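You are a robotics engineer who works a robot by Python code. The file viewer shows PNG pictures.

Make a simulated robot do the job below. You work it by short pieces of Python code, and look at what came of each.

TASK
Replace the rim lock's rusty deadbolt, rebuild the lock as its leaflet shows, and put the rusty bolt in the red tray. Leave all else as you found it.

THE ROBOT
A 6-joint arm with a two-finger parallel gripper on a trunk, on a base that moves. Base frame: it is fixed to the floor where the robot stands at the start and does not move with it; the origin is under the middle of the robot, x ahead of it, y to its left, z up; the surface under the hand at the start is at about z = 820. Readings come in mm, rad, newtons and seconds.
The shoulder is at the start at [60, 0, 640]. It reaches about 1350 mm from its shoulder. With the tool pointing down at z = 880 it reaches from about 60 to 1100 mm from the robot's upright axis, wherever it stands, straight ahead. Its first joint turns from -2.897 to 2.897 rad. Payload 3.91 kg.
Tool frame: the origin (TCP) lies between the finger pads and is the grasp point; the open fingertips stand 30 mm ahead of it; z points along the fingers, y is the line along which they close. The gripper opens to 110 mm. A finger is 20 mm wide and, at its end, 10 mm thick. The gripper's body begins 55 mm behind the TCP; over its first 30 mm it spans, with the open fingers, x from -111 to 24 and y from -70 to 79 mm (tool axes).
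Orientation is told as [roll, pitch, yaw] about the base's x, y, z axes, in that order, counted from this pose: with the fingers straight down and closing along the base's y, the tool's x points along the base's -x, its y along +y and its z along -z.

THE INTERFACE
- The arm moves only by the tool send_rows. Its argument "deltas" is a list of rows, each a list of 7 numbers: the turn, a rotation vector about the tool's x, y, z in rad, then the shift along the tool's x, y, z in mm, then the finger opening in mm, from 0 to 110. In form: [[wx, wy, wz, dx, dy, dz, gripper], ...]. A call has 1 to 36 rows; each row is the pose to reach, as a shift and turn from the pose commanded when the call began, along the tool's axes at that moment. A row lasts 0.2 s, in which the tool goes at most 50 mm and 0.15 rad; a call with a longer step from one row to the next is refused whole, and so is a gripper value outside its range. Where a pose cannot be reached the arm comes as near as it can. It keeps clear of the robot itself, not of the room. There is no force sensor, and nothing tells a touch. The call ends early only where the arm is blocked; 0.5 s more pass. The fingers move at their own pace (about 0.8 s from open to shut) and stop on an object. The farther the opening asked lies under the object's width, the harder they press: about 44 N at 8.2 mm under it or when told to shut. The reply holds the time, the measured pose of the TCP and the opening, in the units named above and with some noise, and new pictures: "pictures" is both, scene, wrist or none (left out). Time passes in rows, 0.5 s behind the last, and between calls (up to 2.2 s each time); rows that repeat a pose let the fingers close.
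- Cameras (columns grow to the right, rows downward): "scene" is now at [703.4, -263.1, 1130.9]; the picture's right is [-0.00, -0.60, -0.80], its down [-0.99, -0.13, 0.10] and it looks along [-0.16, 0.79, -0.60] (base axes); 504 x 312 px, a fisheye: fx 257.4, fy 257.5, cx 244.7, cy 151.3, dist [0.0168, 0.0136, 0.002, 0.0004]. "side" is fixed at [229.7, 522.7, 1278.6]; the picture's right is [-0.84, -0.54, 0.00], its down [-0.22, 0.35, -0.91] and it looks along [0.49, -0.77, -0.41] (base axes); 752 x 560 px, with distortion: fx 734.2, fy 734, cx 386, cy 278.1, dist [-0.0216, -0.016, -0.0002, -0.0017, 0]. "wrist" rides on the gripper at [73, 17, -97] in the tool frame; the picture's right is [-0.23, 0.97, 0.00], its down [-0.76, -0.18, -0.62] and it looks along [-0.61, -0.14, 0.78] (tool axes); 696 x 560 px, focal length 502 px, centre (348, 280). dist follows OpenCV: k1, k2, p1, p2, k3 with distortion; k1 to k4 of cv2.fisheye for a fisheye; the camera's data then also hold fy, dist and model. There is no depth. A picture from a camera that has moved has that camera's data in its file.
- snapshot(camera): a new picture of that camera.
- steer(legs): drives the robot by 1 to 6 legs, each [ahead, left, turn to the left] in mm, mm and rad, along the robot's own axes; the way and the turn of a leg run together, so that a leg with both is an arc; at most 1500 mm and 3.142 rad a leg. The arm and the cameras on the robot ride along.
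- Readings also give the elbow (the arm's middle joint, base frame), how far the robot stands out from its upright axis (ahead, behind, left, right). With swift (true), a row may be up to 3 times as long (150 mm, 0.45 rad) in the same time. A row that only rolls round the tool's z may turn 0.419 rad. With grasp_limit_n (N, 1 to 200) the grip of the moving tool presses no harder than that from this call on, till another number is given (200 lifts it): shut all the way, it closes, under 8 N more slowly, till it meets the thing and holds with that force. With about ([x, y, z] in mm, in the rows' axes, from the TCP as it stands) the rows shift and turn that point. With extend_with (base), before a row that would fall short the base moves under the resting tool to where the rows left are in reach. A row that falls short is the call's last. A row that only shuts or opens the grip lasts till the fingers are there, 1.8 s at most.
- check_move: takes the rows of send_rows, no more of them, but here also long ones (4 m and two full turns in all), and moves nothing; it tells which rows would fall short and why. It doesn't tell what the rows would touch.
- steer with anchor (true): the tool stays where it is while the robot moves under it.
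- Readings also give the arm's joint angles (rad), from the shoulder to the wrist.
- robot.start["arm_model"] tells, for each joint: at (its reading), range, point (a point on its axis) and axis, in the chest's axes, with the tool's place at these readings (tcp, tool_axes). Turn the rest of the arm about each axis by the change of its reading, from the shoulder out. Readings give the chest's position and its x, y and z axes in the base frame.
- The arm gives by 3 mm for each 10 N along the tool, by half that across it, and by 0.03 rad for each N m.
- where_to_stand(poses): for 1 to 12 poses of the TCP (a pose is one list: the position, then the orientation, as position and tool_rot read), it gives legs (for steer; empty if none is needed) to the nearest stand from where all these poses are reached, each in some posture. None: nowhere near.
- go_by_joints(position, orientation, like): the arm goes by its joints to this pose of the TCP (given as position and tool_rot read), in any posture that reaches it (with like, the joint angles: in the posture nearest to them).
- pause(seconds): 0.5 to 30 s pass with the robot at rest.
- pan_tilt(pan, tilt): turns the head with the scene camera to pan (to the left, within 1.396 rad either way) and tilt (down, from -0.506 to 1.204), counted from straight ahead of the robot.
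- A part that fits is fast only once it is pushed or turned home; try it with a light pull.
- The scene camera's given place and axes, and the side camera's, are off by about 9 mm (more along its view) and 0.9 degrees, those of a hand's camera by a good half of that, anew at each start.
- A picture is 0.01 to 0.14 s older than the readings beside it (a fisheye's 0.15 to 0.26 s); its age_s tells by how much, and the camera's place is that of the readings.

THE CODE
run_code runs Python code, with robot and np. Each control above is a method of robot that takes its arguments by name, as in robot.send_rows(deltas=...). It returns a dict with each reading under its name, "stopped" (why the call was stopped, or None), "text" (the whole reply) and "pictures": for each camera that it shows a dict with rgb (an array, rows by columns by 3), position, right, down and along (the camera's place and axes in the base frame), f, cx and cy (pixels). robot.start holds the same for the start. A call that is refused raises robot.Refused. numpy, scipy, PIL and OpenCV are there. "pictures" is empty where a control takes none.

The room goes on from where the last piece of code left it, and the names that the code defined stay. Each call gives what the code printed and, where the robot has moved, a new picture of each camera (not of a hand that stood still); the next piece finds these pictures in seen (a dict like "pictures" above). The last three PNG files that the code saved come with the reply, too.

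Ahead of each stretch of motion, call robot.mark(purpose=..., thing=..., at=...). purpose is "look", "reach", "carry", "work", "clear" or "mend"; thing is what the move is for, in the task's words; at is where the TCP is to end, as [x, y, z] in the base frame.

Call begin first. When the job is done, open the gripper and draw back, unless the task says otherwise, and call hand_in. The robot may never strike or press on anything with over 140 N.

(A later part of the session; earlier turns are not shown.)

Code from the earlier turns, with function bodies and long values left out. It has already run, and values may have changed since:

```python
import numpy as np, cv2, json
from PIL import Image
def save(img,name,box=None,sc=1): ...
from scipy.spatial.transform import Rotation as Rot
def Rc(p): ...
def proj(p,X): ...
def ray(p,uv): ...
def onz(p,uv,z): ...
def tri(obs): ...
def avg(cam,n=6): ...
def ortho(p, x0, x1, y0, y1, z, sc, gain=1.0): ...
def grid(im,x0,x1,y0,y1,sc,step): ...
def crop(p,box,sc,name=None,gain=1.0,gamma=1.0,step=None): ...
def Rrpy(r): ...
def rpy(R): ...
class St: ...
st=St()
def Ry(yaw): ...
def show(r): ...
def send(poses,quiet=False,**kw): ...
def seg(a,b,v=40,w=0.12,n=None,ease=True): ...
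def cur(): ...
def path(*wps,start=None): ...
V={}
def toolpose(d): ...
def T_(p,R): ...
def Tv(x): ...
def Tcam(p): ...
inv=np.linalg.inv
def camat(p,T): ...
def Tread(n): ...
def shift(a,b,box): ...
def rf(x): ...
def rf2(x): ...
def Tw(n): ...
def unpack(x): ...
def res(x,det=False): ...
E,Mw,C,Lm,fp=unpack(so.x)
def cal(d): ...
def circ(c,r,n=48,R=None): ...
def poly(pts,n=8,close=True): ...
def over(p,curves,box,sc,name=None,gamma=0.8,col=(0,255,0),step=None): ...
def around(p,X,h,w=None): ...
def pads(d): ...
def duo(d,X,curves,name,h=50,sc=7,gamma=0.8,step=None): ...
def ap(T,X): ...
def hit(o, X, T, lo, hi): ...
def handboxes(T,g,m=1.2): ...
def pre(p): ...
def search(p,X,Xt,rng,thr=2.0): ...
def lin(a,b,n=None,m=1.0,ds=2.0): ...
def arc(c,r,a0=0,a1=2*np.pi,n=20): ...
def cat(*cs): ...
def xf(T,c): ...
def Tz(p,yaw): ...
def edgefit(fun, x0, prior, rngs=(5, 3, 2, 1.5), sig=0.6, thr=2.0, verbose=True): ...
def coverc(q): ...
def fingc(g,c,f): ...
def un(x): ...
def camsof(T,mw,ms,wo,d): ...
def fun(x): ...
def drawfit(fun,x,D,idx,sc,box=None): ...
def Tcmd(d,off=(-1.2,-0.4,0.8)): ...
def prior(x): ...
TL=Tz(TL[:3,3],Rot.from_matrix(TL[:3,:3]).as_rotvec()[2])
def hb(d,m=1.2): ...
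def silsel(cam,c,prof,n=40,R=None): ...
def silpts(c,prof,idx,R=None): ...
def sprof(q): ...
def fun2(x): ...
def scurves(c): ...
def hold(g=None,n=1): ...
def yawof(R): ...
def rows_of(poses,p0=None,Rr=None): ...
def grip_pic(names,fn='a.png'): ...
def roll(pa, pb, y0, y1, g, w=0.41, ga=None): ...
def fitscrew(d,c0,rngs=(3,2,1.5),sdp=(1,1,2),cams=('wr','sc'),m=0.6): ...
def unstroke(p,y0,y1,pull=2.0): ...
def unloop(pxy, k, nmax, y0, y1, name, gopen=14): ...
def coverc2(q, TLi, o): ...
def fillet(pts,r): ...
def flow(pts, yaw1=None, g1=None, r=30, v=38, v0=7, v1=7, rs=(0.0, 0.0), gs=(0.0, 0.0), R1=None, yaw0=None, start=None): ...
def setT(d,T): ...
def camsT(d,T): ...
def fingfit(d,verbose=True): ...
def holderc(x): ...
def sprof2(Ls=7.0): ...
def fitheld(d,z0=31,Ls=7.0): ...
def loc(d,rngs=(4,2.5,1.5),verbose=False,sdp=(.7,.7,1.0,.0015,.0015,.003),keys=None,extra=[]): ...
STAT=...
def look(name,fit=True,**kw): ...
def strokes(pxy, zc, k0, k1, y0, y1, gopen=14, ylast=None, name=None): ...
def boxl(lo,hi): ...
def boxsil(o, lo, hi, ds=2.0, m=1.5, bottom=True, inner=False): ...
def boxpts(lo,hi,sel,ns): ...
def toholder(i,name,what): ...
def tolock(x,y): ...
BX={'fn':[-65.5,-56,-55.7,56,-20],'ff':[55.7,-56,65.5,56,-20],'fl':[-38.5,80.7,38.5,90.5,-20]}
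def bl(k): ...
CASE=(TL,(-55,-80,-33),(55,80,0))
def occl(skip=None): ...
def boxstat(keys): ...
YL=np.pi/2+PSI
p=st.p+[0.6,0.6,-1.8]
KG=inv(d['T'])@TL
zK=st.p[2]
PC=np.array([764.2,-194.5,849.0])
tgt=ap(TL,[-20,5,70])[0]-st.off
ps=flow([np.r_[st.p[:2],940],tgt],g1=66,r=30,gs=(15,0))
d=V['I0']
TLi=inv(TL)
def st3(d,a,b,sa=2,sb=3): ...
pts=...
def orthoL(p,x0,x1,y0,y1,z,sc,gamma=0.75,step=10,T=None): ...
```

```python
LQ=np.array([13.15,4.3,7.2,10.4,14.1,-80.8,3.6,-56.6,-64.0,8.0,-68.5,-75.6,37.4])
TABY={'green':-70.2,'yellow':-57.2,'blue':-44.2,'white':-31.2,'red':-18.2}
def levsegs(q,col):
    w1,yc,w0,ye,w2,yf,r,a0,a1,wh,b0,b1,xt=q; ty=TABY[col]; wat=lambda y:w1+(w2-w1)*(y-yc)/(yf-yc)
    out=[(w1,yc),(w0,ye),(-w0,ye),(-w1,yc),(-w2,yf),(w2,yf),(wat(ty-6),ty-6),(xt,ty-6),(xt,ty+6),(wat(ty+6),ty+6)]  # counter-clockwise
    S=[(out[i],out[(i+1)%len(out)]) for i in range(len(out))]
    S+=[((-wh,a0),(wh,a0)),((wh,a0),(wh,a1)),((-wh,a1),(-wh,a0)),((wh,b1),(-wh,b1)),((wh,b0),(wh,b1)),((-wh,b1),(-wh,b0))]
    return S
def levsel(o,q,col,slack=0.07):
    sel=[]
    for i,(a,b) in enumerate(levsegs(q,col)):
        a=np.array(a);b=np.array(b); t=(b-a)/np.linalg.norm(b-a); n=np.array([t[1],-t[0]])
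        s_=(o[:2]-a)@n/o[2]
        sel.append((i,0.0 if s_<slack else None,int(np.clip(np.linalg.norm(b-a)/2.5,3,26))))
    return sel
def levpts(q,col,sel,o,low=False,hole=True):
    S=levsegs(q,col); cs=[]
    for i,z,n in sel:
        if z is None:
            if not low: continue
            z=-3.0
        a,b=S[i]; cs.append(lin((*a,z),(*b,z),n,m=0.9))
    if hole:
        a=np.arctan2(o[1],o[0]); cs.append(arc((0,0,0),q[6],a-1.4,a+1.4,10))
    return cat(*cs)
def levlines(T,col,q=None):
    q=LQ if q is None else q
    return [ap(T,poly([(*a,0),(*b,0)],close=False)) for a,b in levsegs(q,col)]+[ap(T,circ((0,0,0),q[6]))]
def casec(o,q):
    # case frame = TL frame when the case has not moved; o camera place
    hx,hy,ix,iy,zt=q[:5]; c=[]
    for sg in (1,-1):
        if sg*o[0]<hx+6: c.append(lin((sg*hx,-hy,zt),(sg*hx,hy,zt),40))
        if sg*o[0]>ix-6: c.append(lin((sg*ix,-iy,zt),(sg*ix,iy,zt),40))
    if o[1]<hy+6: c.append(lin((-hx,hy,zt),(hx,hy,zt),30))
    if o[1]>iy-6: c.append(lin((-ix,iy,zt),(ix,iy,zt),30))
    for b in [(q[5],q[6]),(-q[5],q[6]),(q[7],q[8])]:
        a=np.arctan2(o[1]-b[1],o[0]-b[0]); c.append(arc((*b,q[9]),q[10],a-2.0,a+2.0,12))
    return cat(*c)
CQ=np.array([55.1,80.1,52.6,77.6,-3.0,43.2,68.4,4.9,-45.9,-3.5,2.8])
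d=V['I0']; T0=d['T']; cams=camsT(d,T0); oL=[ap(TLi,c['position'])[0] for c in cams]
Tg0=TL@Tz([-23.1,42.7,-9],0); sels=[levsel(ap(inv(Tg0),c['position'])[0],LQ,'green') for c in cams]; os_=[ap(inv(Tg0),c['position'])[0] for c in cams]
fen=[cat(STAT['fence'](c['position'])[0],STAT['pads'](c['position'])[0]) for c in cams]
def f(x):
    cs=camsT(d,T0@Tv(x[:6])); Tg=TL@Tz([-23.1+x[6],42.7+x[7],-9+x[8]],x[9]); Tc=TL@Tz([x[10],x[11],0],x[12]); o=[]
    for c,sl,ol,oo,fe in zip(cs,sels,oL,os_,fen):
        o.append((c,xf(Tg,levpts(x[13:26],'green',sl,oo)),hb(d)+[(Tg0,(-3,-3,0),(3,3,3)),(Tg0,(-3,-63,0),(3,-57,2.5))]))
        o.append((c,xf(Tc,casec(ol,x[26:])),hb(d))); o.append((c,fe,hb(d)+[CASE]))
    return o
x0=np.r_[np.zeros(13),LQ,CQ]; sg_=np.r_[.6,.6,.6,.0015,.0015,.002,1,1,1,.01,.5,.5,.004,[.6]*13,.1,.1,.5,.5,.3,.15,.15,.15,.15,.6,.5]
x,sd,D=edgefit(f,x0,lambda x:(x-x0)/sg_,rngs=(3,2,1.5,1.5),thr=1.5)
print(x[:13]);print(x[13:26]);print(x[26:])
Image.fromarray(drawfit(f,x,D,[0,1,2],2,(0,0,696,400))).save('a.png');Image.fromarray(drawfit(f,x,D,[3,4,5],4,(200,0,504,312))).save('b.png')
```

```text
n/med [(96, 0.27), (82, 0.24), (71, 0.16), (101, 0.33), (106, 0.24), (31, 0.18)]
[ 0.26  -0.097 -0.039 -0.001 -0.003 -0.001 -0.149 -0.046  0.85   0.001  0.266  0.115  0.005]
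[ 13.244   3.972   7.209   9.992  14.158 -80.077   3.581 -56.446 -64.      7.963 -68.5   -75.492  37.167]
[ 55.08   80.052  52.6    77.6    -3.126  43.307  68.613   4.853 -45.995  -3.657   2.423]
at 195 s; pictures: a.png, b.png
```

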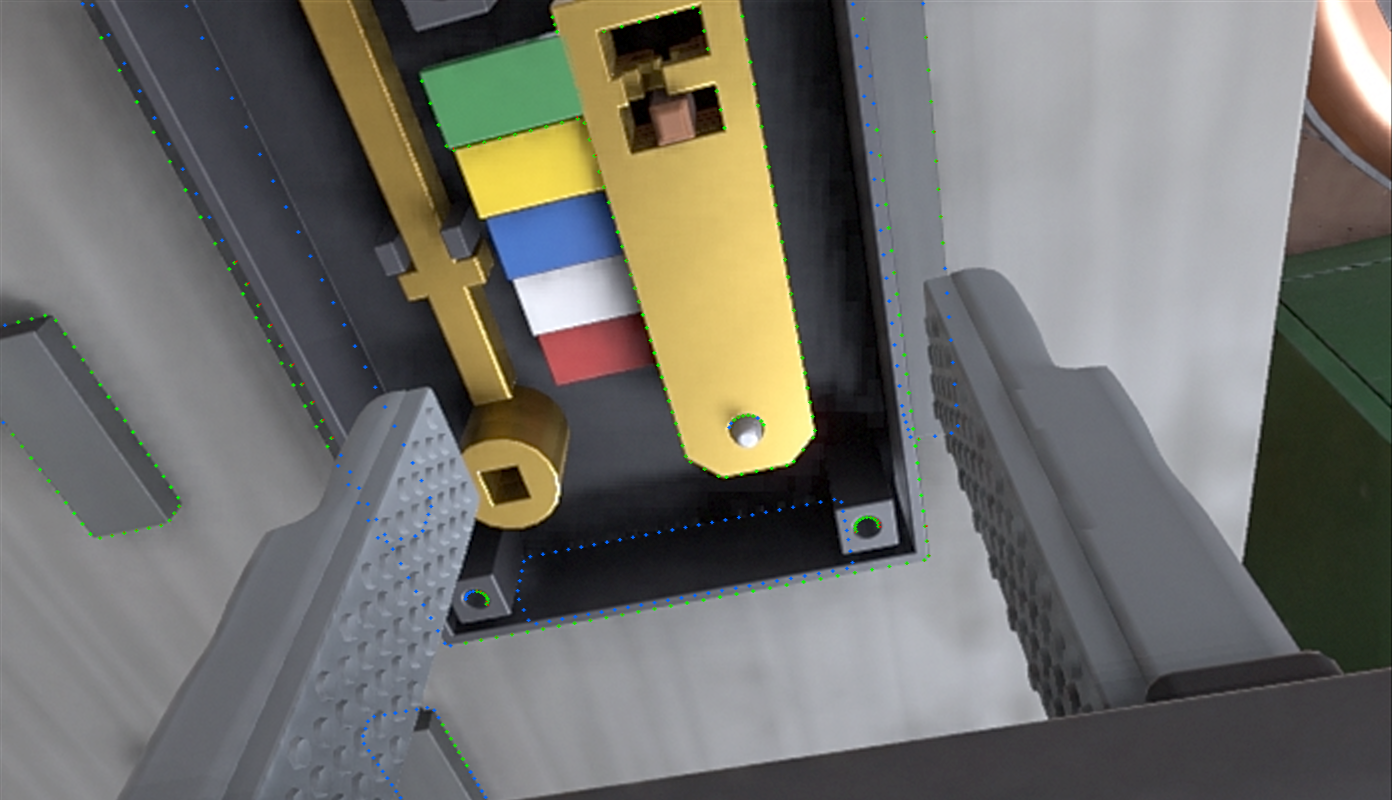

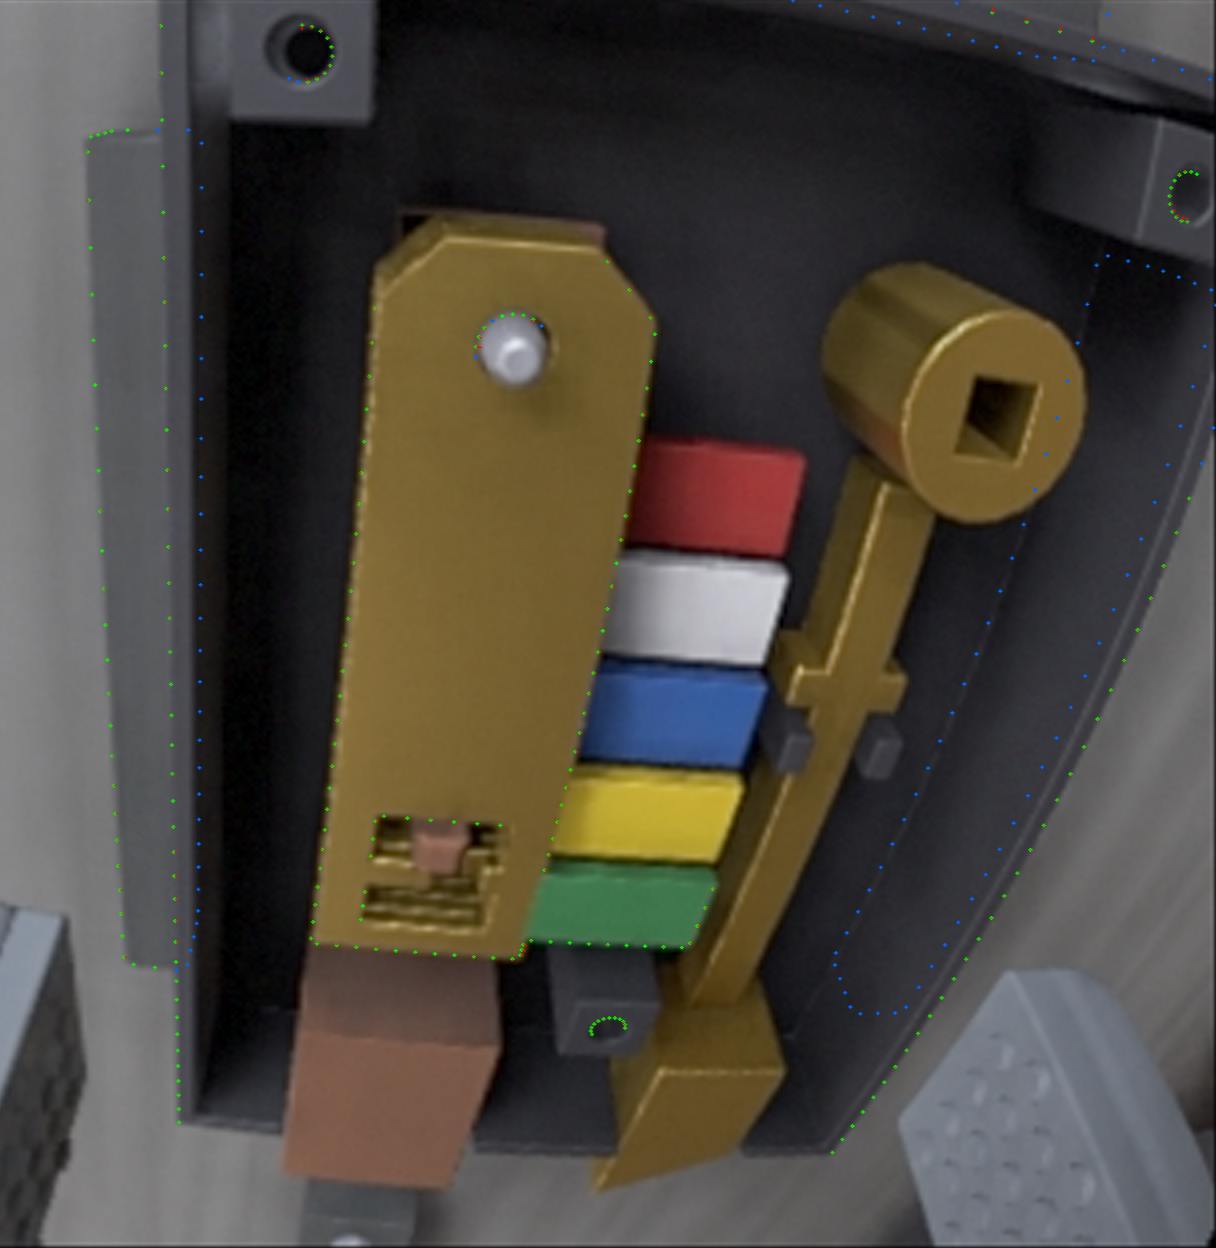

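```python
LQ=x[13:26].copy(); CQ=x[26:].copy(); CQ[10]=2.6; TC=TL@Tz([x[10],x[11],0],x[12]); setT(d,T0@Tv(x[:6]))
PIV=np.array([-23.25,42.65]); LZ={'green':-8.4,'yellow':-11.5,'blue':-14.6,'white':-17.7,'red':-20.8}
STAT['case']=lambda o:(xf(TC,casec(ap(inv(TC),o)[0],CQ)),[])
def fitlev(d,T0,col,sdp=(1,1,1,.004,.004,.012),rngs=(4,2.5,1.5),low=False,extra=None,pic=None,inner=True):
    cams=[d['wr'],d['sc']]; os_=[ap(inv(T0),c['position'])[0] for c in cams]; sels=[levsel(o,LQ,col) for o in os_]
    if not inner: sels=[[e for e in sl if e[0]<10] for sl in sels]
    ex=[(T0,(-3,-3,0),(3,3,3)),(T0,(-3,-63,0),(3,-57,2.5))] if extra is None else extra
    base=[levpts(LQ,col,sl,o,low=low,hole=inner) for sl,o in zip(sels,os_)]
    f=lambda x:[(c,xf(T0@Tv(x),b),hb(d,0.8)+ex) for c,b in zip(cams,base)]
    x,sd,D=edgefit(f,np.zeros(6),lambda x:x/np.array(sdp),rngs=rngs,verbose=False,thr=2.0)
    T=T0@Tv(x); Tt_=inv(d['T'])@T; Tl=TLi@T
    print('   lever',col,'lock',Tl[:3,3].round(2),Rot.from_matrix(Tl[:3,:3]).as_rotvec().round(4),'| pivot in tool',Tt_[:3,3].round(2),'n',[int(e[2].sum()) for e in D],'sd',sd[:3].round(2))
    if pic:
        a=drawfit(f,x,D,[0],2,(130,0,560,380)); b=drawfit(f,x,D,[1],760/312,(200,0,504,312)); Image.fromarray(np.hstack([a[:758],b[:758]])).save(pic)
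    return T
GY={'green':5.0,'yellow':5.0,'blue':17.5,'white':-7.5,'red':5.0}
def levT(col): return TL@Tz([*PIV,LZ[col]],0.001)
def postbox(col): 
    h=-5.8-LZ[col]; T0=levT(col); return [(T0,(-3,-3,0),(3,3,h)),(T0,(-3.2,-63.2,0),(3.2,-56.8,h))]
st.off=np.array([-1.1,-0.4,0.9])
col='green'; tgt=ap(TL,[PIV[0],GY[col],LZ[col]+30-2.0])[0]-st.off
robot.mark(purpose='reach',thing='green lever',at=tgt.tolist())
ps=flow([tgt+[0,0,16],tgt],g1=32.5,r=10,gs=(0,18),v1=4); send(ps+ps[-1:])
d=look('g0',keys=['case','fence']); T=fitlev(d,levT(col),col,pic='a.png',extra=postbox(col)); print(ap(inv(T),ap(d['T'],[0,0,30])))
```

```text
t 196.1 pos [567.3, 4.0, 889.7] rot [0.001, -0.002, 1.583] grip 32.2 stopped None
   cmd [569.117   2.571 887.997] [0.    0.    1.581] meas-cmd [-1.817  1.429  1.703] [0.002 0.001 0.002] J [-0.007, -0.12, 0.0, 2.028, 0.003, 1.232, -1.574]
   loc [568.877   2.83  892.096] [0.    0.001 1.579] true-cmd [-0.24   0.259  4.099] n [11, 24] sd [0.13 0.12 0.29]
   lever green lock [-22.28  42.8   -5.77] [-0.004 -0.003 -0.003] | pivot in tool [-37.17  -0.03  28.54] n [73, 40] sd [0.06 0.06 0.12]
[[  0.01  -37.167  -1.567]]
at 196 s; pictures: scene, wrist, side, a.png
```

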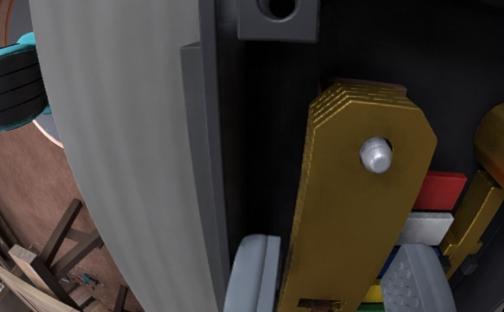

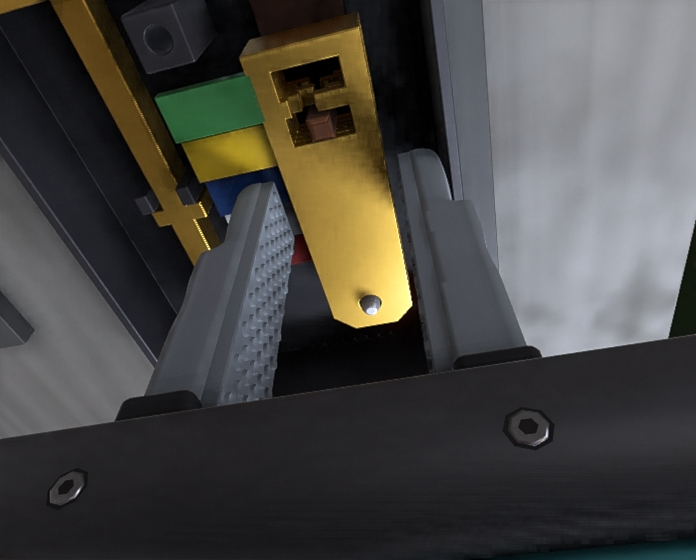

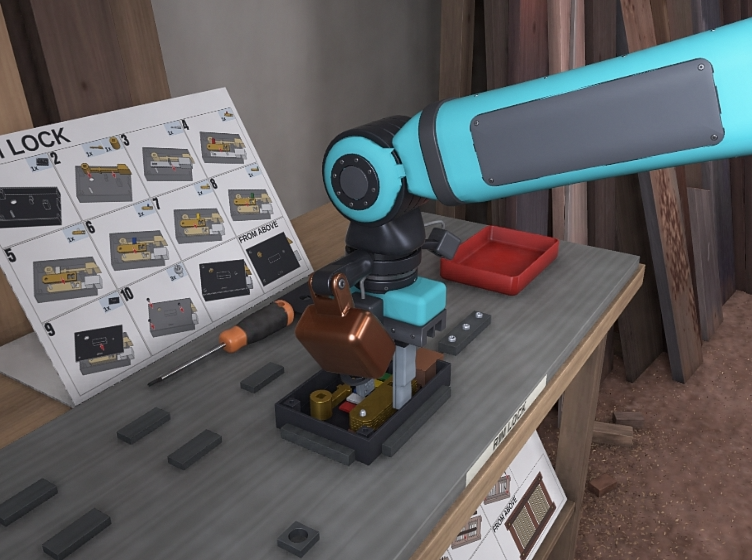

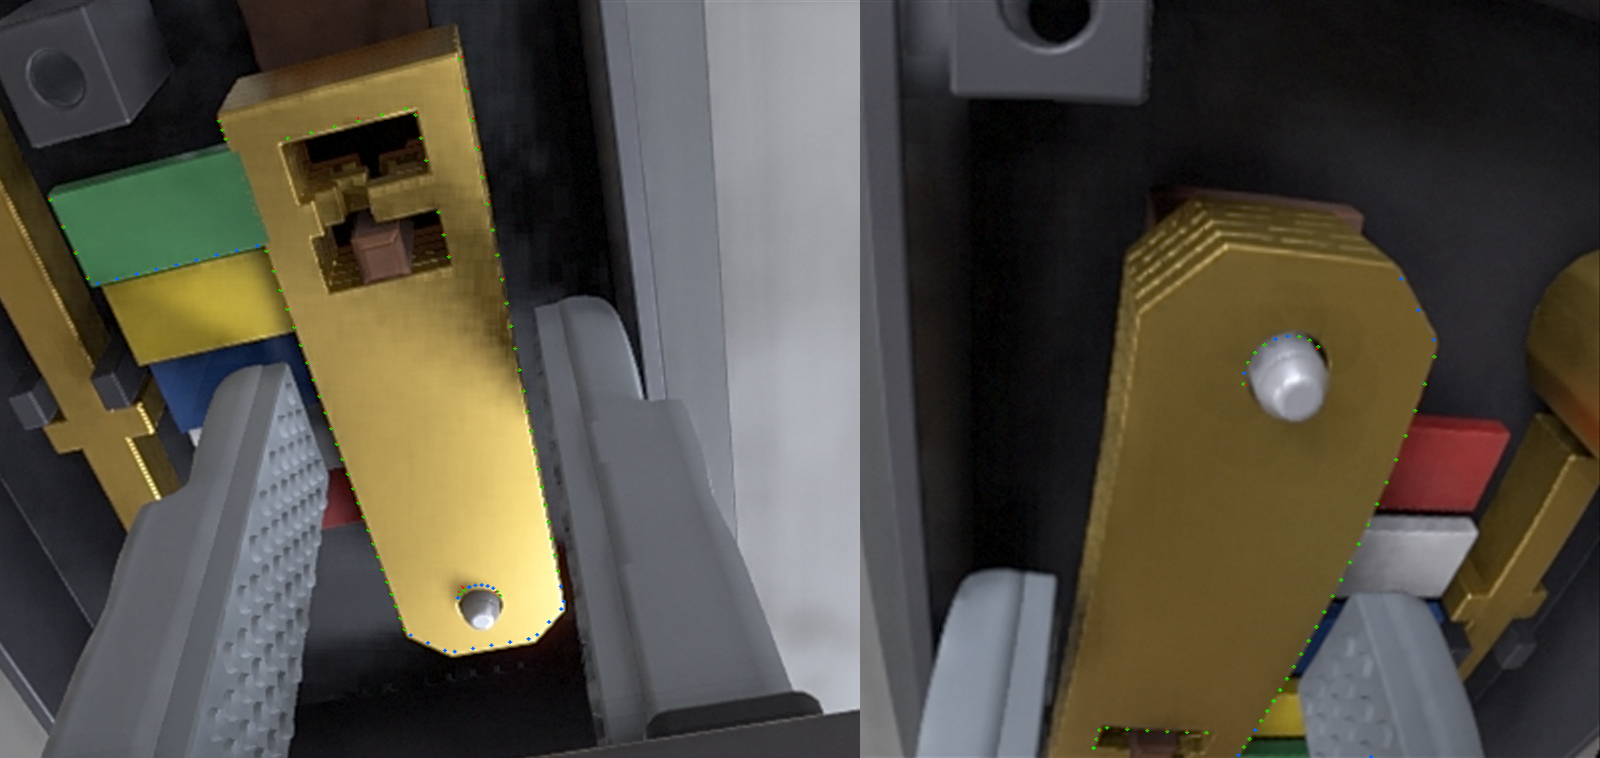

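```python
def Tnom(d,dz=None):
    p,R,g=d['cmd']; T=T_(p+st.off,R@Rot.from_rotvec([0,0.001,0.002]).as_matrix())
    if dz is not None: T[2,3]=d['read']['position'][2]+dz
    return T
setT(d,Tnom(d)); T=fitlev(d,levT(col),col,extra=postbox(col)); print(ap(inv(T),ap(d['T'],[0,0,30])))
views=[V['I0'],V['g0']]; Tl0=[TL@Tz([*PIV,-8.3],0.001),T]
info=[]
for dd,T1 in zip(views,Tl0):
    for c in ['wr','sc']:
        o=ap(inv(T1),dd[c]['position'])[0]; info.append((dd,c,o,levsel(o,LQ,col,slack=0.07 if c=='wr' else 0.0)))
def f(x):
    o=[]
    for i,(dd,c,oo,sl) in enumerate(info):
        T1=Tl0[i//2]; o.append((dd[c],xf(T1@Tv(x[6*(i//2):6*(i//2)+6]),levpts(x[12:],col,sl,oo)),hb(dd,0.8)+[(T1,(-3,-3,0),(3,3,3)),(T1,(-3,-63,0),(3,-57,2.5))]))
    return o
x0=np.r_[np.zeros(12),LQ]; sg_=np.r_[[1,1,1,.003,.003,.01]*2,[.4]*13]
x,sd,D=edgefit(f,x0,lambda x:(x-x0)/sg_,rngs=(3,2,1.5,1.5)); print(x[:12],x[12:]); T=Tl0[1]@Tv(x[6:12]); print(ap(inv(T),ap(d['T'],[0,0,30])),(TLi@T)[:3,3])
a=drawfit(f,x,D,[2],2.5,(130,0,500,350)); b=drawfit(f,x,D,[3],875/312,(230,0,504,312)); Image.fromarray(np.hstack([a[:870],b[:870]])).save('a.png')
```

```text
lever green lock [-23.3   42.68  -8.55] [-0.    -0.001 -0.002] | pivot in tool [-37.7    0.13  28.11] n [94, 43] sd [0.04 0.03 0.07]
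[[  0.119 -37.706  -1.854]]
n/med [(97, 0.26), (75, 0.3), (95, 0.17), (44, 0.27)]
[ 0.088  0.029  0.043 -0.002 -0.001 -0.001  0.09   0.017 -0.032 -0.001 -0.    -0.002] [ 13.087   4.059   7.111  10.101  14.264 -79.983   3.518 -56.348 -64.      7.949 -68.5   -75.533  37.338]
[[  0.118 -37.72   -1.867]] [-23.211  42.693  -8.581]
at 196 s; pictures: a.png
```

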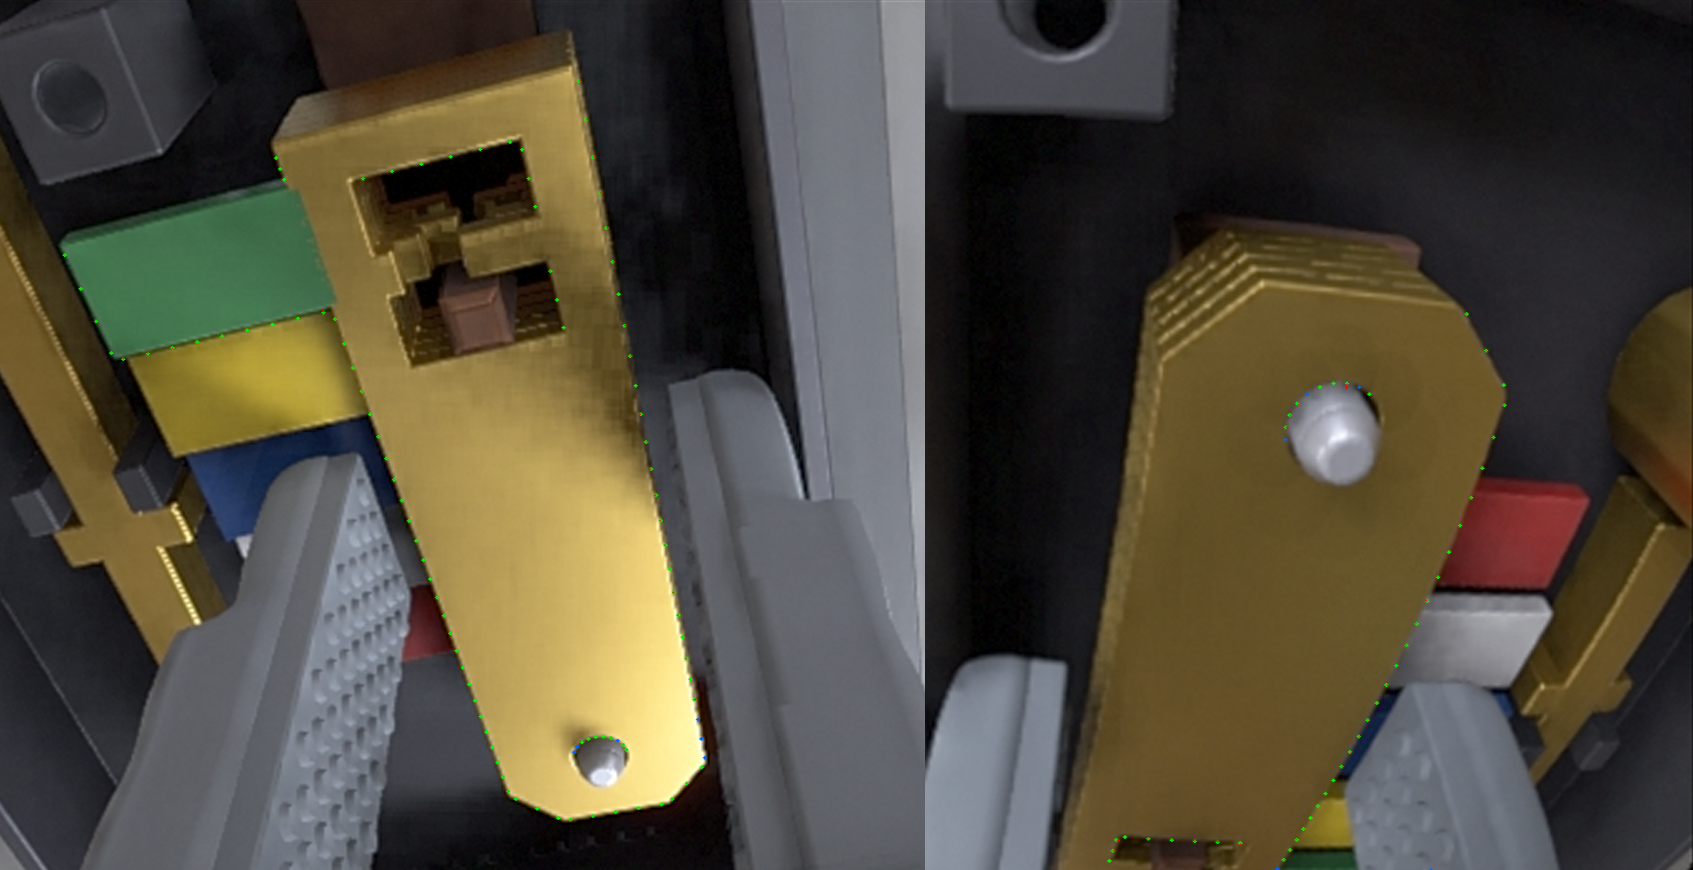

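```python
LQ=x[12:].copy()
send(hold(0)); G0={}; G0['green']=inv(d['T'])@T
robot.mark(purpose='carry',thing='green lever, to its pad',at=[753,282,877])
send(path((st.p+[0,0,14],None,None,dict(n=4)))); 
d=look('g1',fit=False); setT(d,Tnom(d)); T=fitlev(d,d['T']@G0['green'],'green',extra=[],pic='a.png')
```

```text
t 196.6 pos [567.4, 4.0, 889.9] rot [0.001, -0.002, 1.583] grip 25.8 stopped None
   cmd [569.117   2.571 887.997] [0.    0.    1.581] meas-cmd [-1.717  1.429  1.903] [0.002 0.001 0.002] J [-0.007, -0.12, 0.0, 2.028, 0.003, 1.234, -1.574]
t 197.9 pos [567.0, 4.1, 902.9] rot [0.004, -0.003, 1.581] grip 25.8 stopped None
   cmd [569.117   2.571 901.997] [0.    0.    1.581] meas-cmd [-2.117  1.529  0.903] [0.003 0.004 0.   ] J [-0.007, -0.126, 0.0, 2.009, 0.003, 1.26, -1.574]
   lever green lock [-23.16  42.45   5.99] [-0.005 -0.    -0.009] | pivot in tool [-37.48  -0.01  27.58] n [72, 14] sd [0.06 0.04 0.09]
at 198 s; pictures: scene, wrist, side, a.png
```

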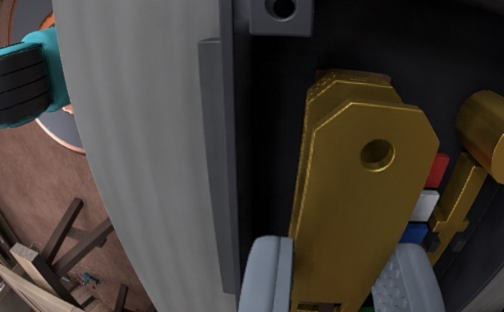

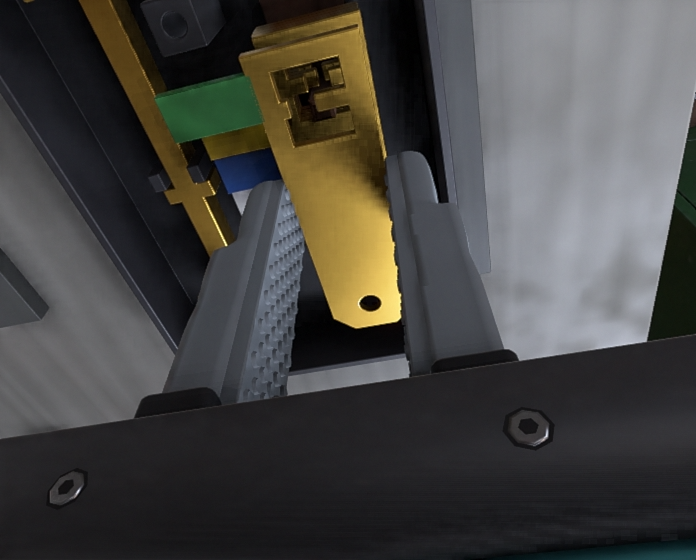

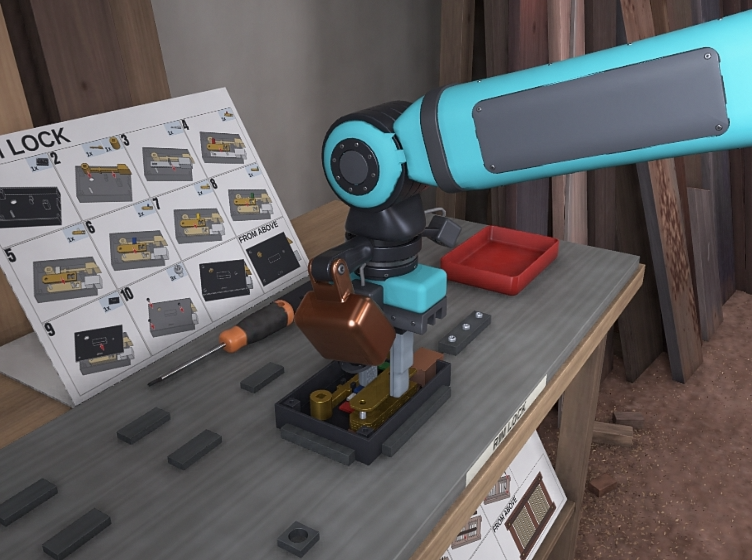

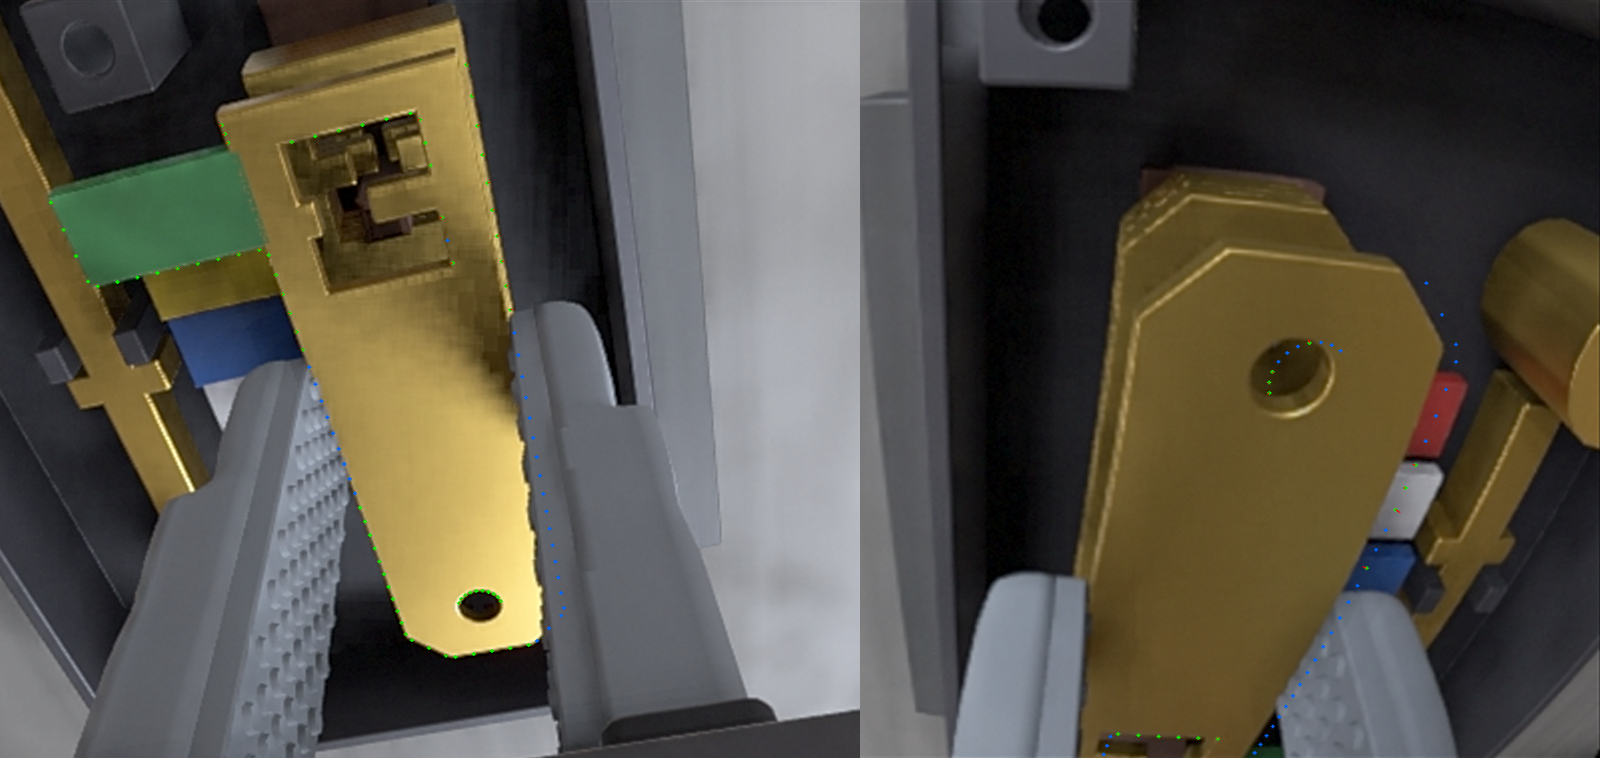

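```python
for n in ['L3','L5','B4','A0','C0b','H3a','H2a','H1a','K0','K3','I0','g0','g1']:
    dd=V[n]; 
    if 'so' in dd: print(n,dd['read']['joint angles'][0],dd['cmd'][0][:2].round(0),round(yawof(dd['cmd'][1]),2),(dd['T'][:3,:3]@dd['so'])[:2])
PADS={'green':'p5','yellow':'p4','blue':'p3','white':'p2','red':'p1'}
def padc(col): b=BX[PADS[col]]; return ap(TL,[(b[0]+b[2])/2,(b[1]+b[3])/2,-23.2])[0]
PL={}
def topad(col,first=()):
    G=inv(d['T'])@T if False else G0[col]; zt=G[2,3]+3.0
    tgt=padc(col)+[-1.0,GY[col]-5.0,zt-0.6]-st.off
    robot.mark(purpose='carry',thing=col+' lever, to its pad',at=tgt.tolist())
    send(flow([np.r_[st.p[:2],915],np.r_[tgt[:2],915],tgt],r=25,v1=2.5)); PL[col]=st.p.copy()
    robot.mark(purpose='clear',thing=col+' lever',at=(tgt+[0,0,25]).tolist())
    send(hold(34),quiet=True); return look(col+'pad',fit=False)
d=topad('green')
```

```text
L3 -0.075 [550.  35.] -1.4 [0.337 1.502]
L5 -0.133 [540.  62.] -2.8 [0.539 2.107]
B4 -0.138 [548.  65.] -2.8 [0.439 2.172]
A0 -0.117 [635.  67.] -2.8 [0.368 2.122]
C0b 0.086 [598. -48.] -3.02 [0.534 2.255]
H3a 0.414 [ 574. -226.] 0.0 [1.075 1.806]
H2a 0.351 [ 575. -188.] -0.0 [1.087 1.464]
H1a 0.283 [ 575. -151.] -0.0 [1.085 1.473]
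K0 0.003 [592.  -3.] 1.58 [1.331 2.066]
K3 0.269 [ 765. -196.] 1.58 [1.315 2.066]
I0 -0.009 [572.   3.] 1.58 [1.327 2.483]
g0 -0.007 [569.   3.] 1.58 [1.319 2.039]
g1 -0.007 [569.   3.] 1.58 [-0.555  2.137]
t 201.6 pos [752.5, 285.9, 878.1] rot [0.002, -0.003, 1.581] grip 25.8 stopped None
   cmd [754.107 282.903 875.74 ] [0.    0.    1.581] meas-cmd [-1.607  2.997  2.36 ] [0.003 0.002 0.   ] J [-0.391, 0.278, 0.0, 1.581, 0.003, 1.279, -1.192]
at 203 s; pictures: scene, wrist, side
```

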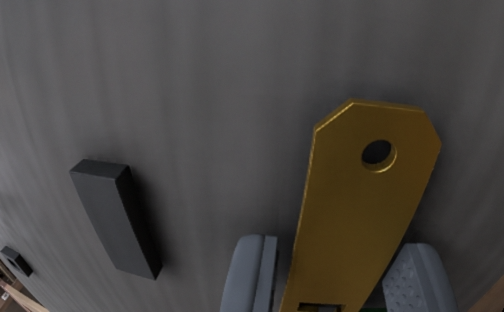

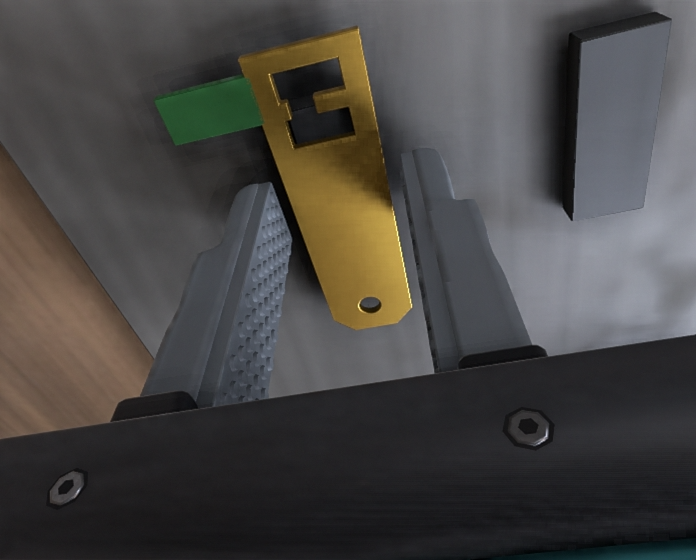

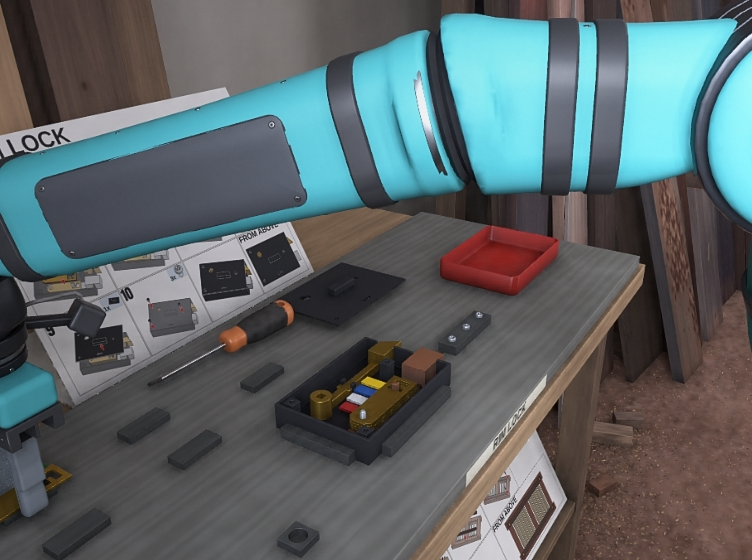

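```python
def look(name,fit=False,**kw):
    d={c:robot.snapshot(camera=c)['pictures'][c] for c in ('wrist','scene','side')}
    d['cmd']=cur(); d['read']={k:v for k,v in st.last.items() if k!='pictures'}
    T=Tnom(d); d['si']=camat(d['side'],Tcam(d['side'])@E['side']); yw=yawof(st.R)
    if abs(yw-YL)<0.1: d['so']=T[:3,:3].T@np.array([1.32,2.06,0])
    elif abs(yw)<0.1: d['so']=T[:3,:3].T@np.array([1.08,1.5,0])
    V[name]=setT(d,T)
    if 'so' not in d and d['read']['gripper_width']<70: fingfit(d,False)
    if fit: loc(d,**kw)
    return d
d=V['greenpad']; d['so']=d['T'][:3,:3].T@np.array([1.32,2.06,0]); setT(d,Tnom(d))
LP={'green':fitlev(d,d['T']@G0['green'],'green',extra=[],low=True)}
def takelever(col):
    tgt=ap(TL,[PIV[0],GY[col],LZ[col]+30-2.15])[0]-st.off
    robot.mark(purpose='reach',thing=col+' lever',at=tgt.tolist())
    ps=flow([np.r_[st.p[:2],915],np.r_[tgt[:2],915],tgt],g1=32.5,r=16,v1=3,gs=(10,40)); send(ps+ps[-1:])
    for it in range(3):
        d=look(col+'0'); T=fitlev(d,levT(col),col,pic='a.png',extra=postbox(col)); e=ap(inv(T),ap(d['T'],[0,0,30]))[0]; print('   tips in lever frame',e)
        dz=-2.1-e[2]
        if abs(dz)<0.45 and abs(e[0])<0.7: break
        assert abs(dz)<2 and abs(e[0])<2
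        p=st.p+[-e[0],0,dz]; send([(p,st.R,st.g)]*2)
    G0[col]=inv(d['T'])@T
    send(hold(0),quiet=True)
    robot.mark(purpose='carry',thing=col+' lever, to its pad',at=(padc(col)+[0,0,31]).tolist())
    up=-5.8-LZ[col]+3+6
    send(path((st.p+[0,0,up],None,None,dict(v=4.5))))
    d=look(col+'1'); T=fitlev(d,d['T']@G0[col],col,extra=[],pic='b.png'); return d
LZ={k:v-0.15 for k,v in LZ.items()}
d=takelever('yellow')
```

```text
lever green lock [164.86 320.94 -19.7 ] [-0.006 -0.002 -0.004] | pivot in tool [-37.51  -0.24  27.  ] n [126, 74] sd [0.03 0.03 0.06]
t 206.6 pos [568.1, 2.7, 886.5] rot [-0.001, 0.003, 1.582] grip 33.1 stopped None
   cmd [569.117   2.571 884.597] [0.    0.    1.581] meas-cmd [-1.017  0.129  1.903] [-0.003 -0.001  0.001] J [-0.007, -0.12, 0.0, 2.033, -0.003, 1.225, -1.573]
   lever yellow lock [-23.64  43.74 -11.4 ] [ 0.004  0.004 -0.004] | pivot in tool [-38.77   0.47  27.57] n [93, 41] sd [0.05 0.05 0.08]
   tips in lever frame [  0.561 -38.775  -2.251]
t 208.9 pos [568.2, 4.7, 901.0] rot [0.0, 0.003, 1.582] grip 25.9 stopped None
   cmd [569.117   2.571 899.447] [0.    0.    1.581] meas-cmd [-0.917  2.129  1.553] [-0.003 -0.     0.001] J [-0.01, -0.126, 0.0, 2.012, -0.003, 1.253, -1.569]
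   lever yellow lock [-23.27  43.33   3.58] [ 0.002  0.012 -0.007] | pivot in tool [-38.36   0.1   27.43] n [68, 33] sd [0.05 0.03 0.07]
at 209 s; pictures: scene, wrist, side, a.png, b.png
```

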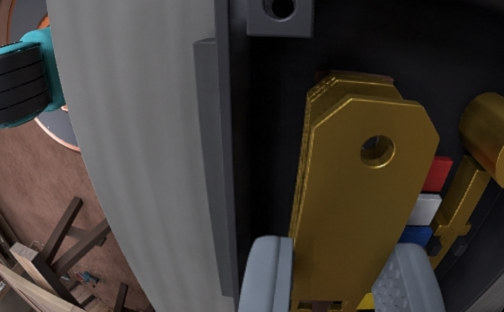

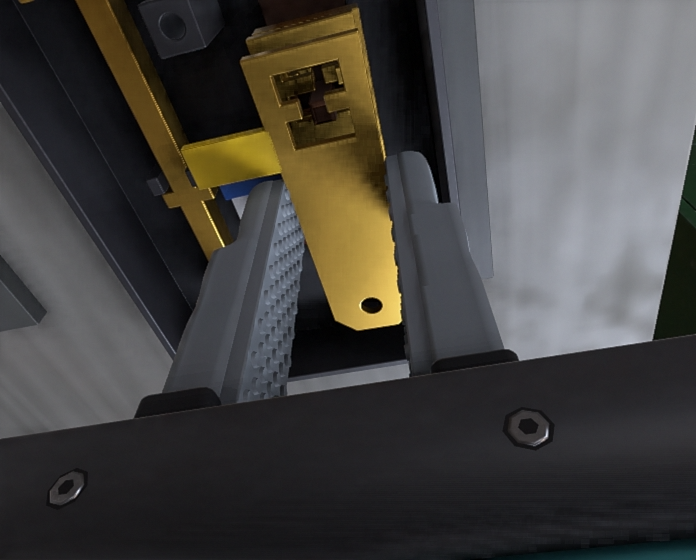

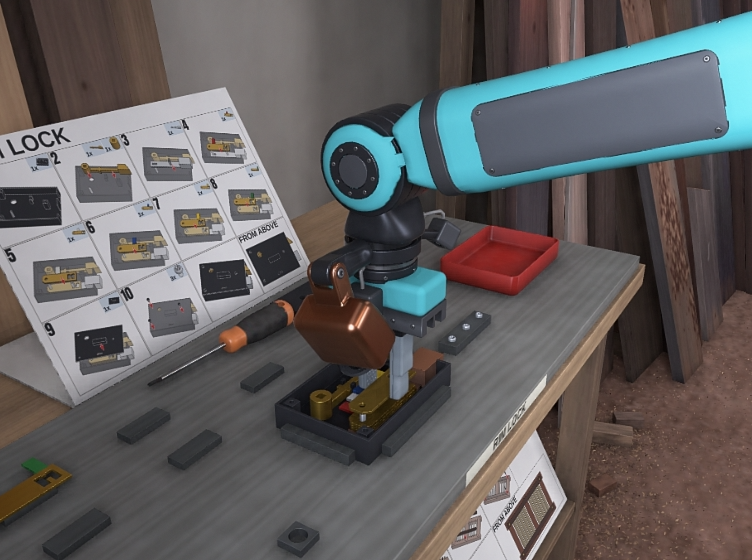

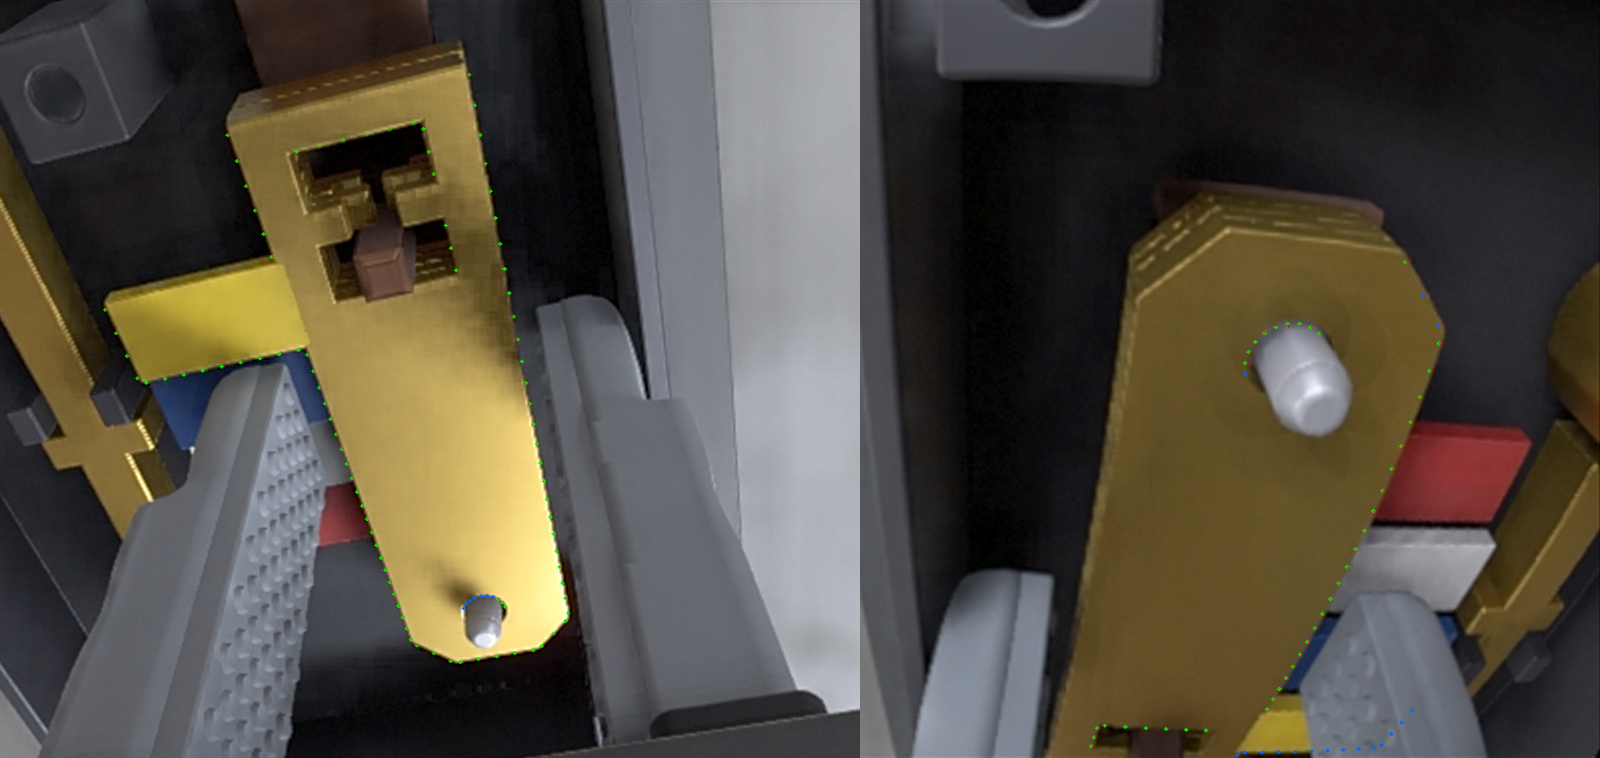

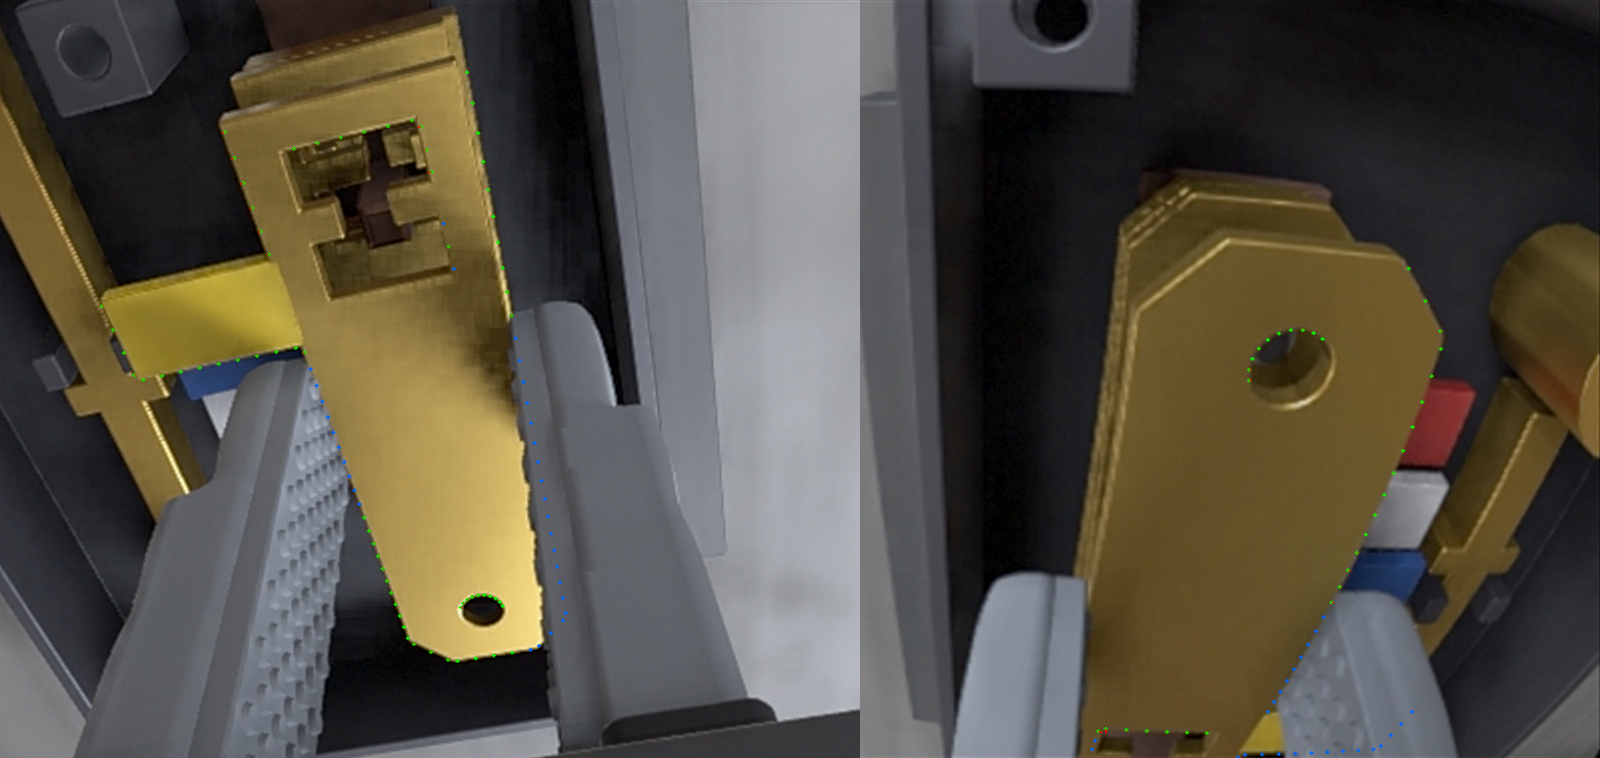

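```python
def topad(col,up=0):
    zt=G0[col][2,3]+3.0
    tgt=padc(col)+[-1.0,GY[col]-5.0,zt-0.2]-st.off
    robot.mark(purpose='carry',thing=col+' lever, to its pad',at=tgt.tolist())
    ps=path((st.p+[0,0,up],None,None,dict(v=5,ease=False))) if up else []
    s0=ps[-1] if ps else cur()
    send(ps+flow([np.r_[st.p[:2],915],np.r_[tgt[:2],915],tgt],r=25,v1=2.5,start=s0)); PL[col]=st.p.copy()
    assert 24.5<st.last['gripper_width']<28
    robot.mark(purpose='clear',thing=col+' lever',at=(tgt+[0,0,25]).tolist())
    send(hold(34),quiet=True); d=look(col+'pad'); LP[col]=fitlev(d,d['T']@G0[col],col,extra=[],low=True); return d
def takelever(col):
    tgt=ap(TL,[PIV[0],GY[col]+0.5,LZ[col]+30-2.15])[0]-st.off
    robot.mark(purpose='reach',thing=col+' lever',at=tgt.tolist())
    ps=flow([np.r_[st.p[:2],915],np.r_[tgt[:2],915],tgt],g1=32.5,r=16,v1=3,gs=(10,40)); send(ps+ps[-1:])
    for it in range(3):
        d=look(col+'0'); T=fitlev(d,levT(col),col,pic='a.png',extra=postbox(col)); e=ap(inv(T),ap(d['T'],[0,0,30]))[0]; print('   tips in lever frame',e)
        dz=-2.1-e[2]
        if abs(dz)<0.45 and abs(e[0])<0.7: break
        assert abs(dz)<2 and abs(e[0])<2 and it<2
        p=st.p+[-e[0],0,dz]; send([(p,st.R,st.g)]*2)
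    G0[col]=inv(d['T'])@T
    send(hold(0),quiet=True)
    return topad(col,up=-5.8-LZ[col]+3+1)
topad('yellow'); d=takelever('blue')
```

```text
t 212.3 pos [682.6, 284.0, 877.9] rot [-0.001, 0.005, 1.582] grip 25.9 stopped None
   cmd [683.826 282.069 875.563] [0.    0.    1.581] meas-cmd [-1.226  1.931  2.337] [-0.005 -0.001  0.001] J [-0.431, 0.173, 0.0, 1.721, -0.005, 1.244, -1.15]
   lever yellow lock [ 94.4  321.82 -18.79] [-0.002  0.004  0.003] | pivot in tool [-38.52  -0.06  25.91] n [124, 71] sd [0.03 0.03 0.06]
t 217.3 pos [568.1, 15.7, 884.1] rot [-0.002, 0.004, 1.583] grip 32.7 stopped None
   cmd [568.986  15.57  881.497] [0.    0.    1.581] meas-cmd [-0.886  0.13   2.603] [-0.004 -0.002  0.002] J [-0.033, -0.119, 0.0, 2.039, -0.003, 1.218, -1.548]
   lever blue lock [-22.88  43.61 -14.76] [0.003 0.004 0.007] | pivot in tool [-25.64  -0.32  27.84] n [76, 25] sd [0.05 0.05 0.07]
   tips in lever frame [ -0.542 -25.64   -2.062]
t 221.9 pos [753.3, 168.2, 878.1] rot [-0.001, 0.004, 1.585] grip 25.6 stopped None
   cmd [754.909 163.83  875.836] [0.    0.    1.581] meas-cmd [-1.609  4.37   2.264] [-0.004 -0.001  0.004] J [-0.237, 0.218, 0.0, 1.662, -0.003, 1.257, -1.344]
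   lever blue lock [164.23 189.79 -19.72] [0.001 0.003 0.001] | pivot in tool [-25.44  -0.03  27.14] n [107, 55] sd [0.03 0.04 0.05]
at 222 s; pictures: scene, wrist, side, a.png
```

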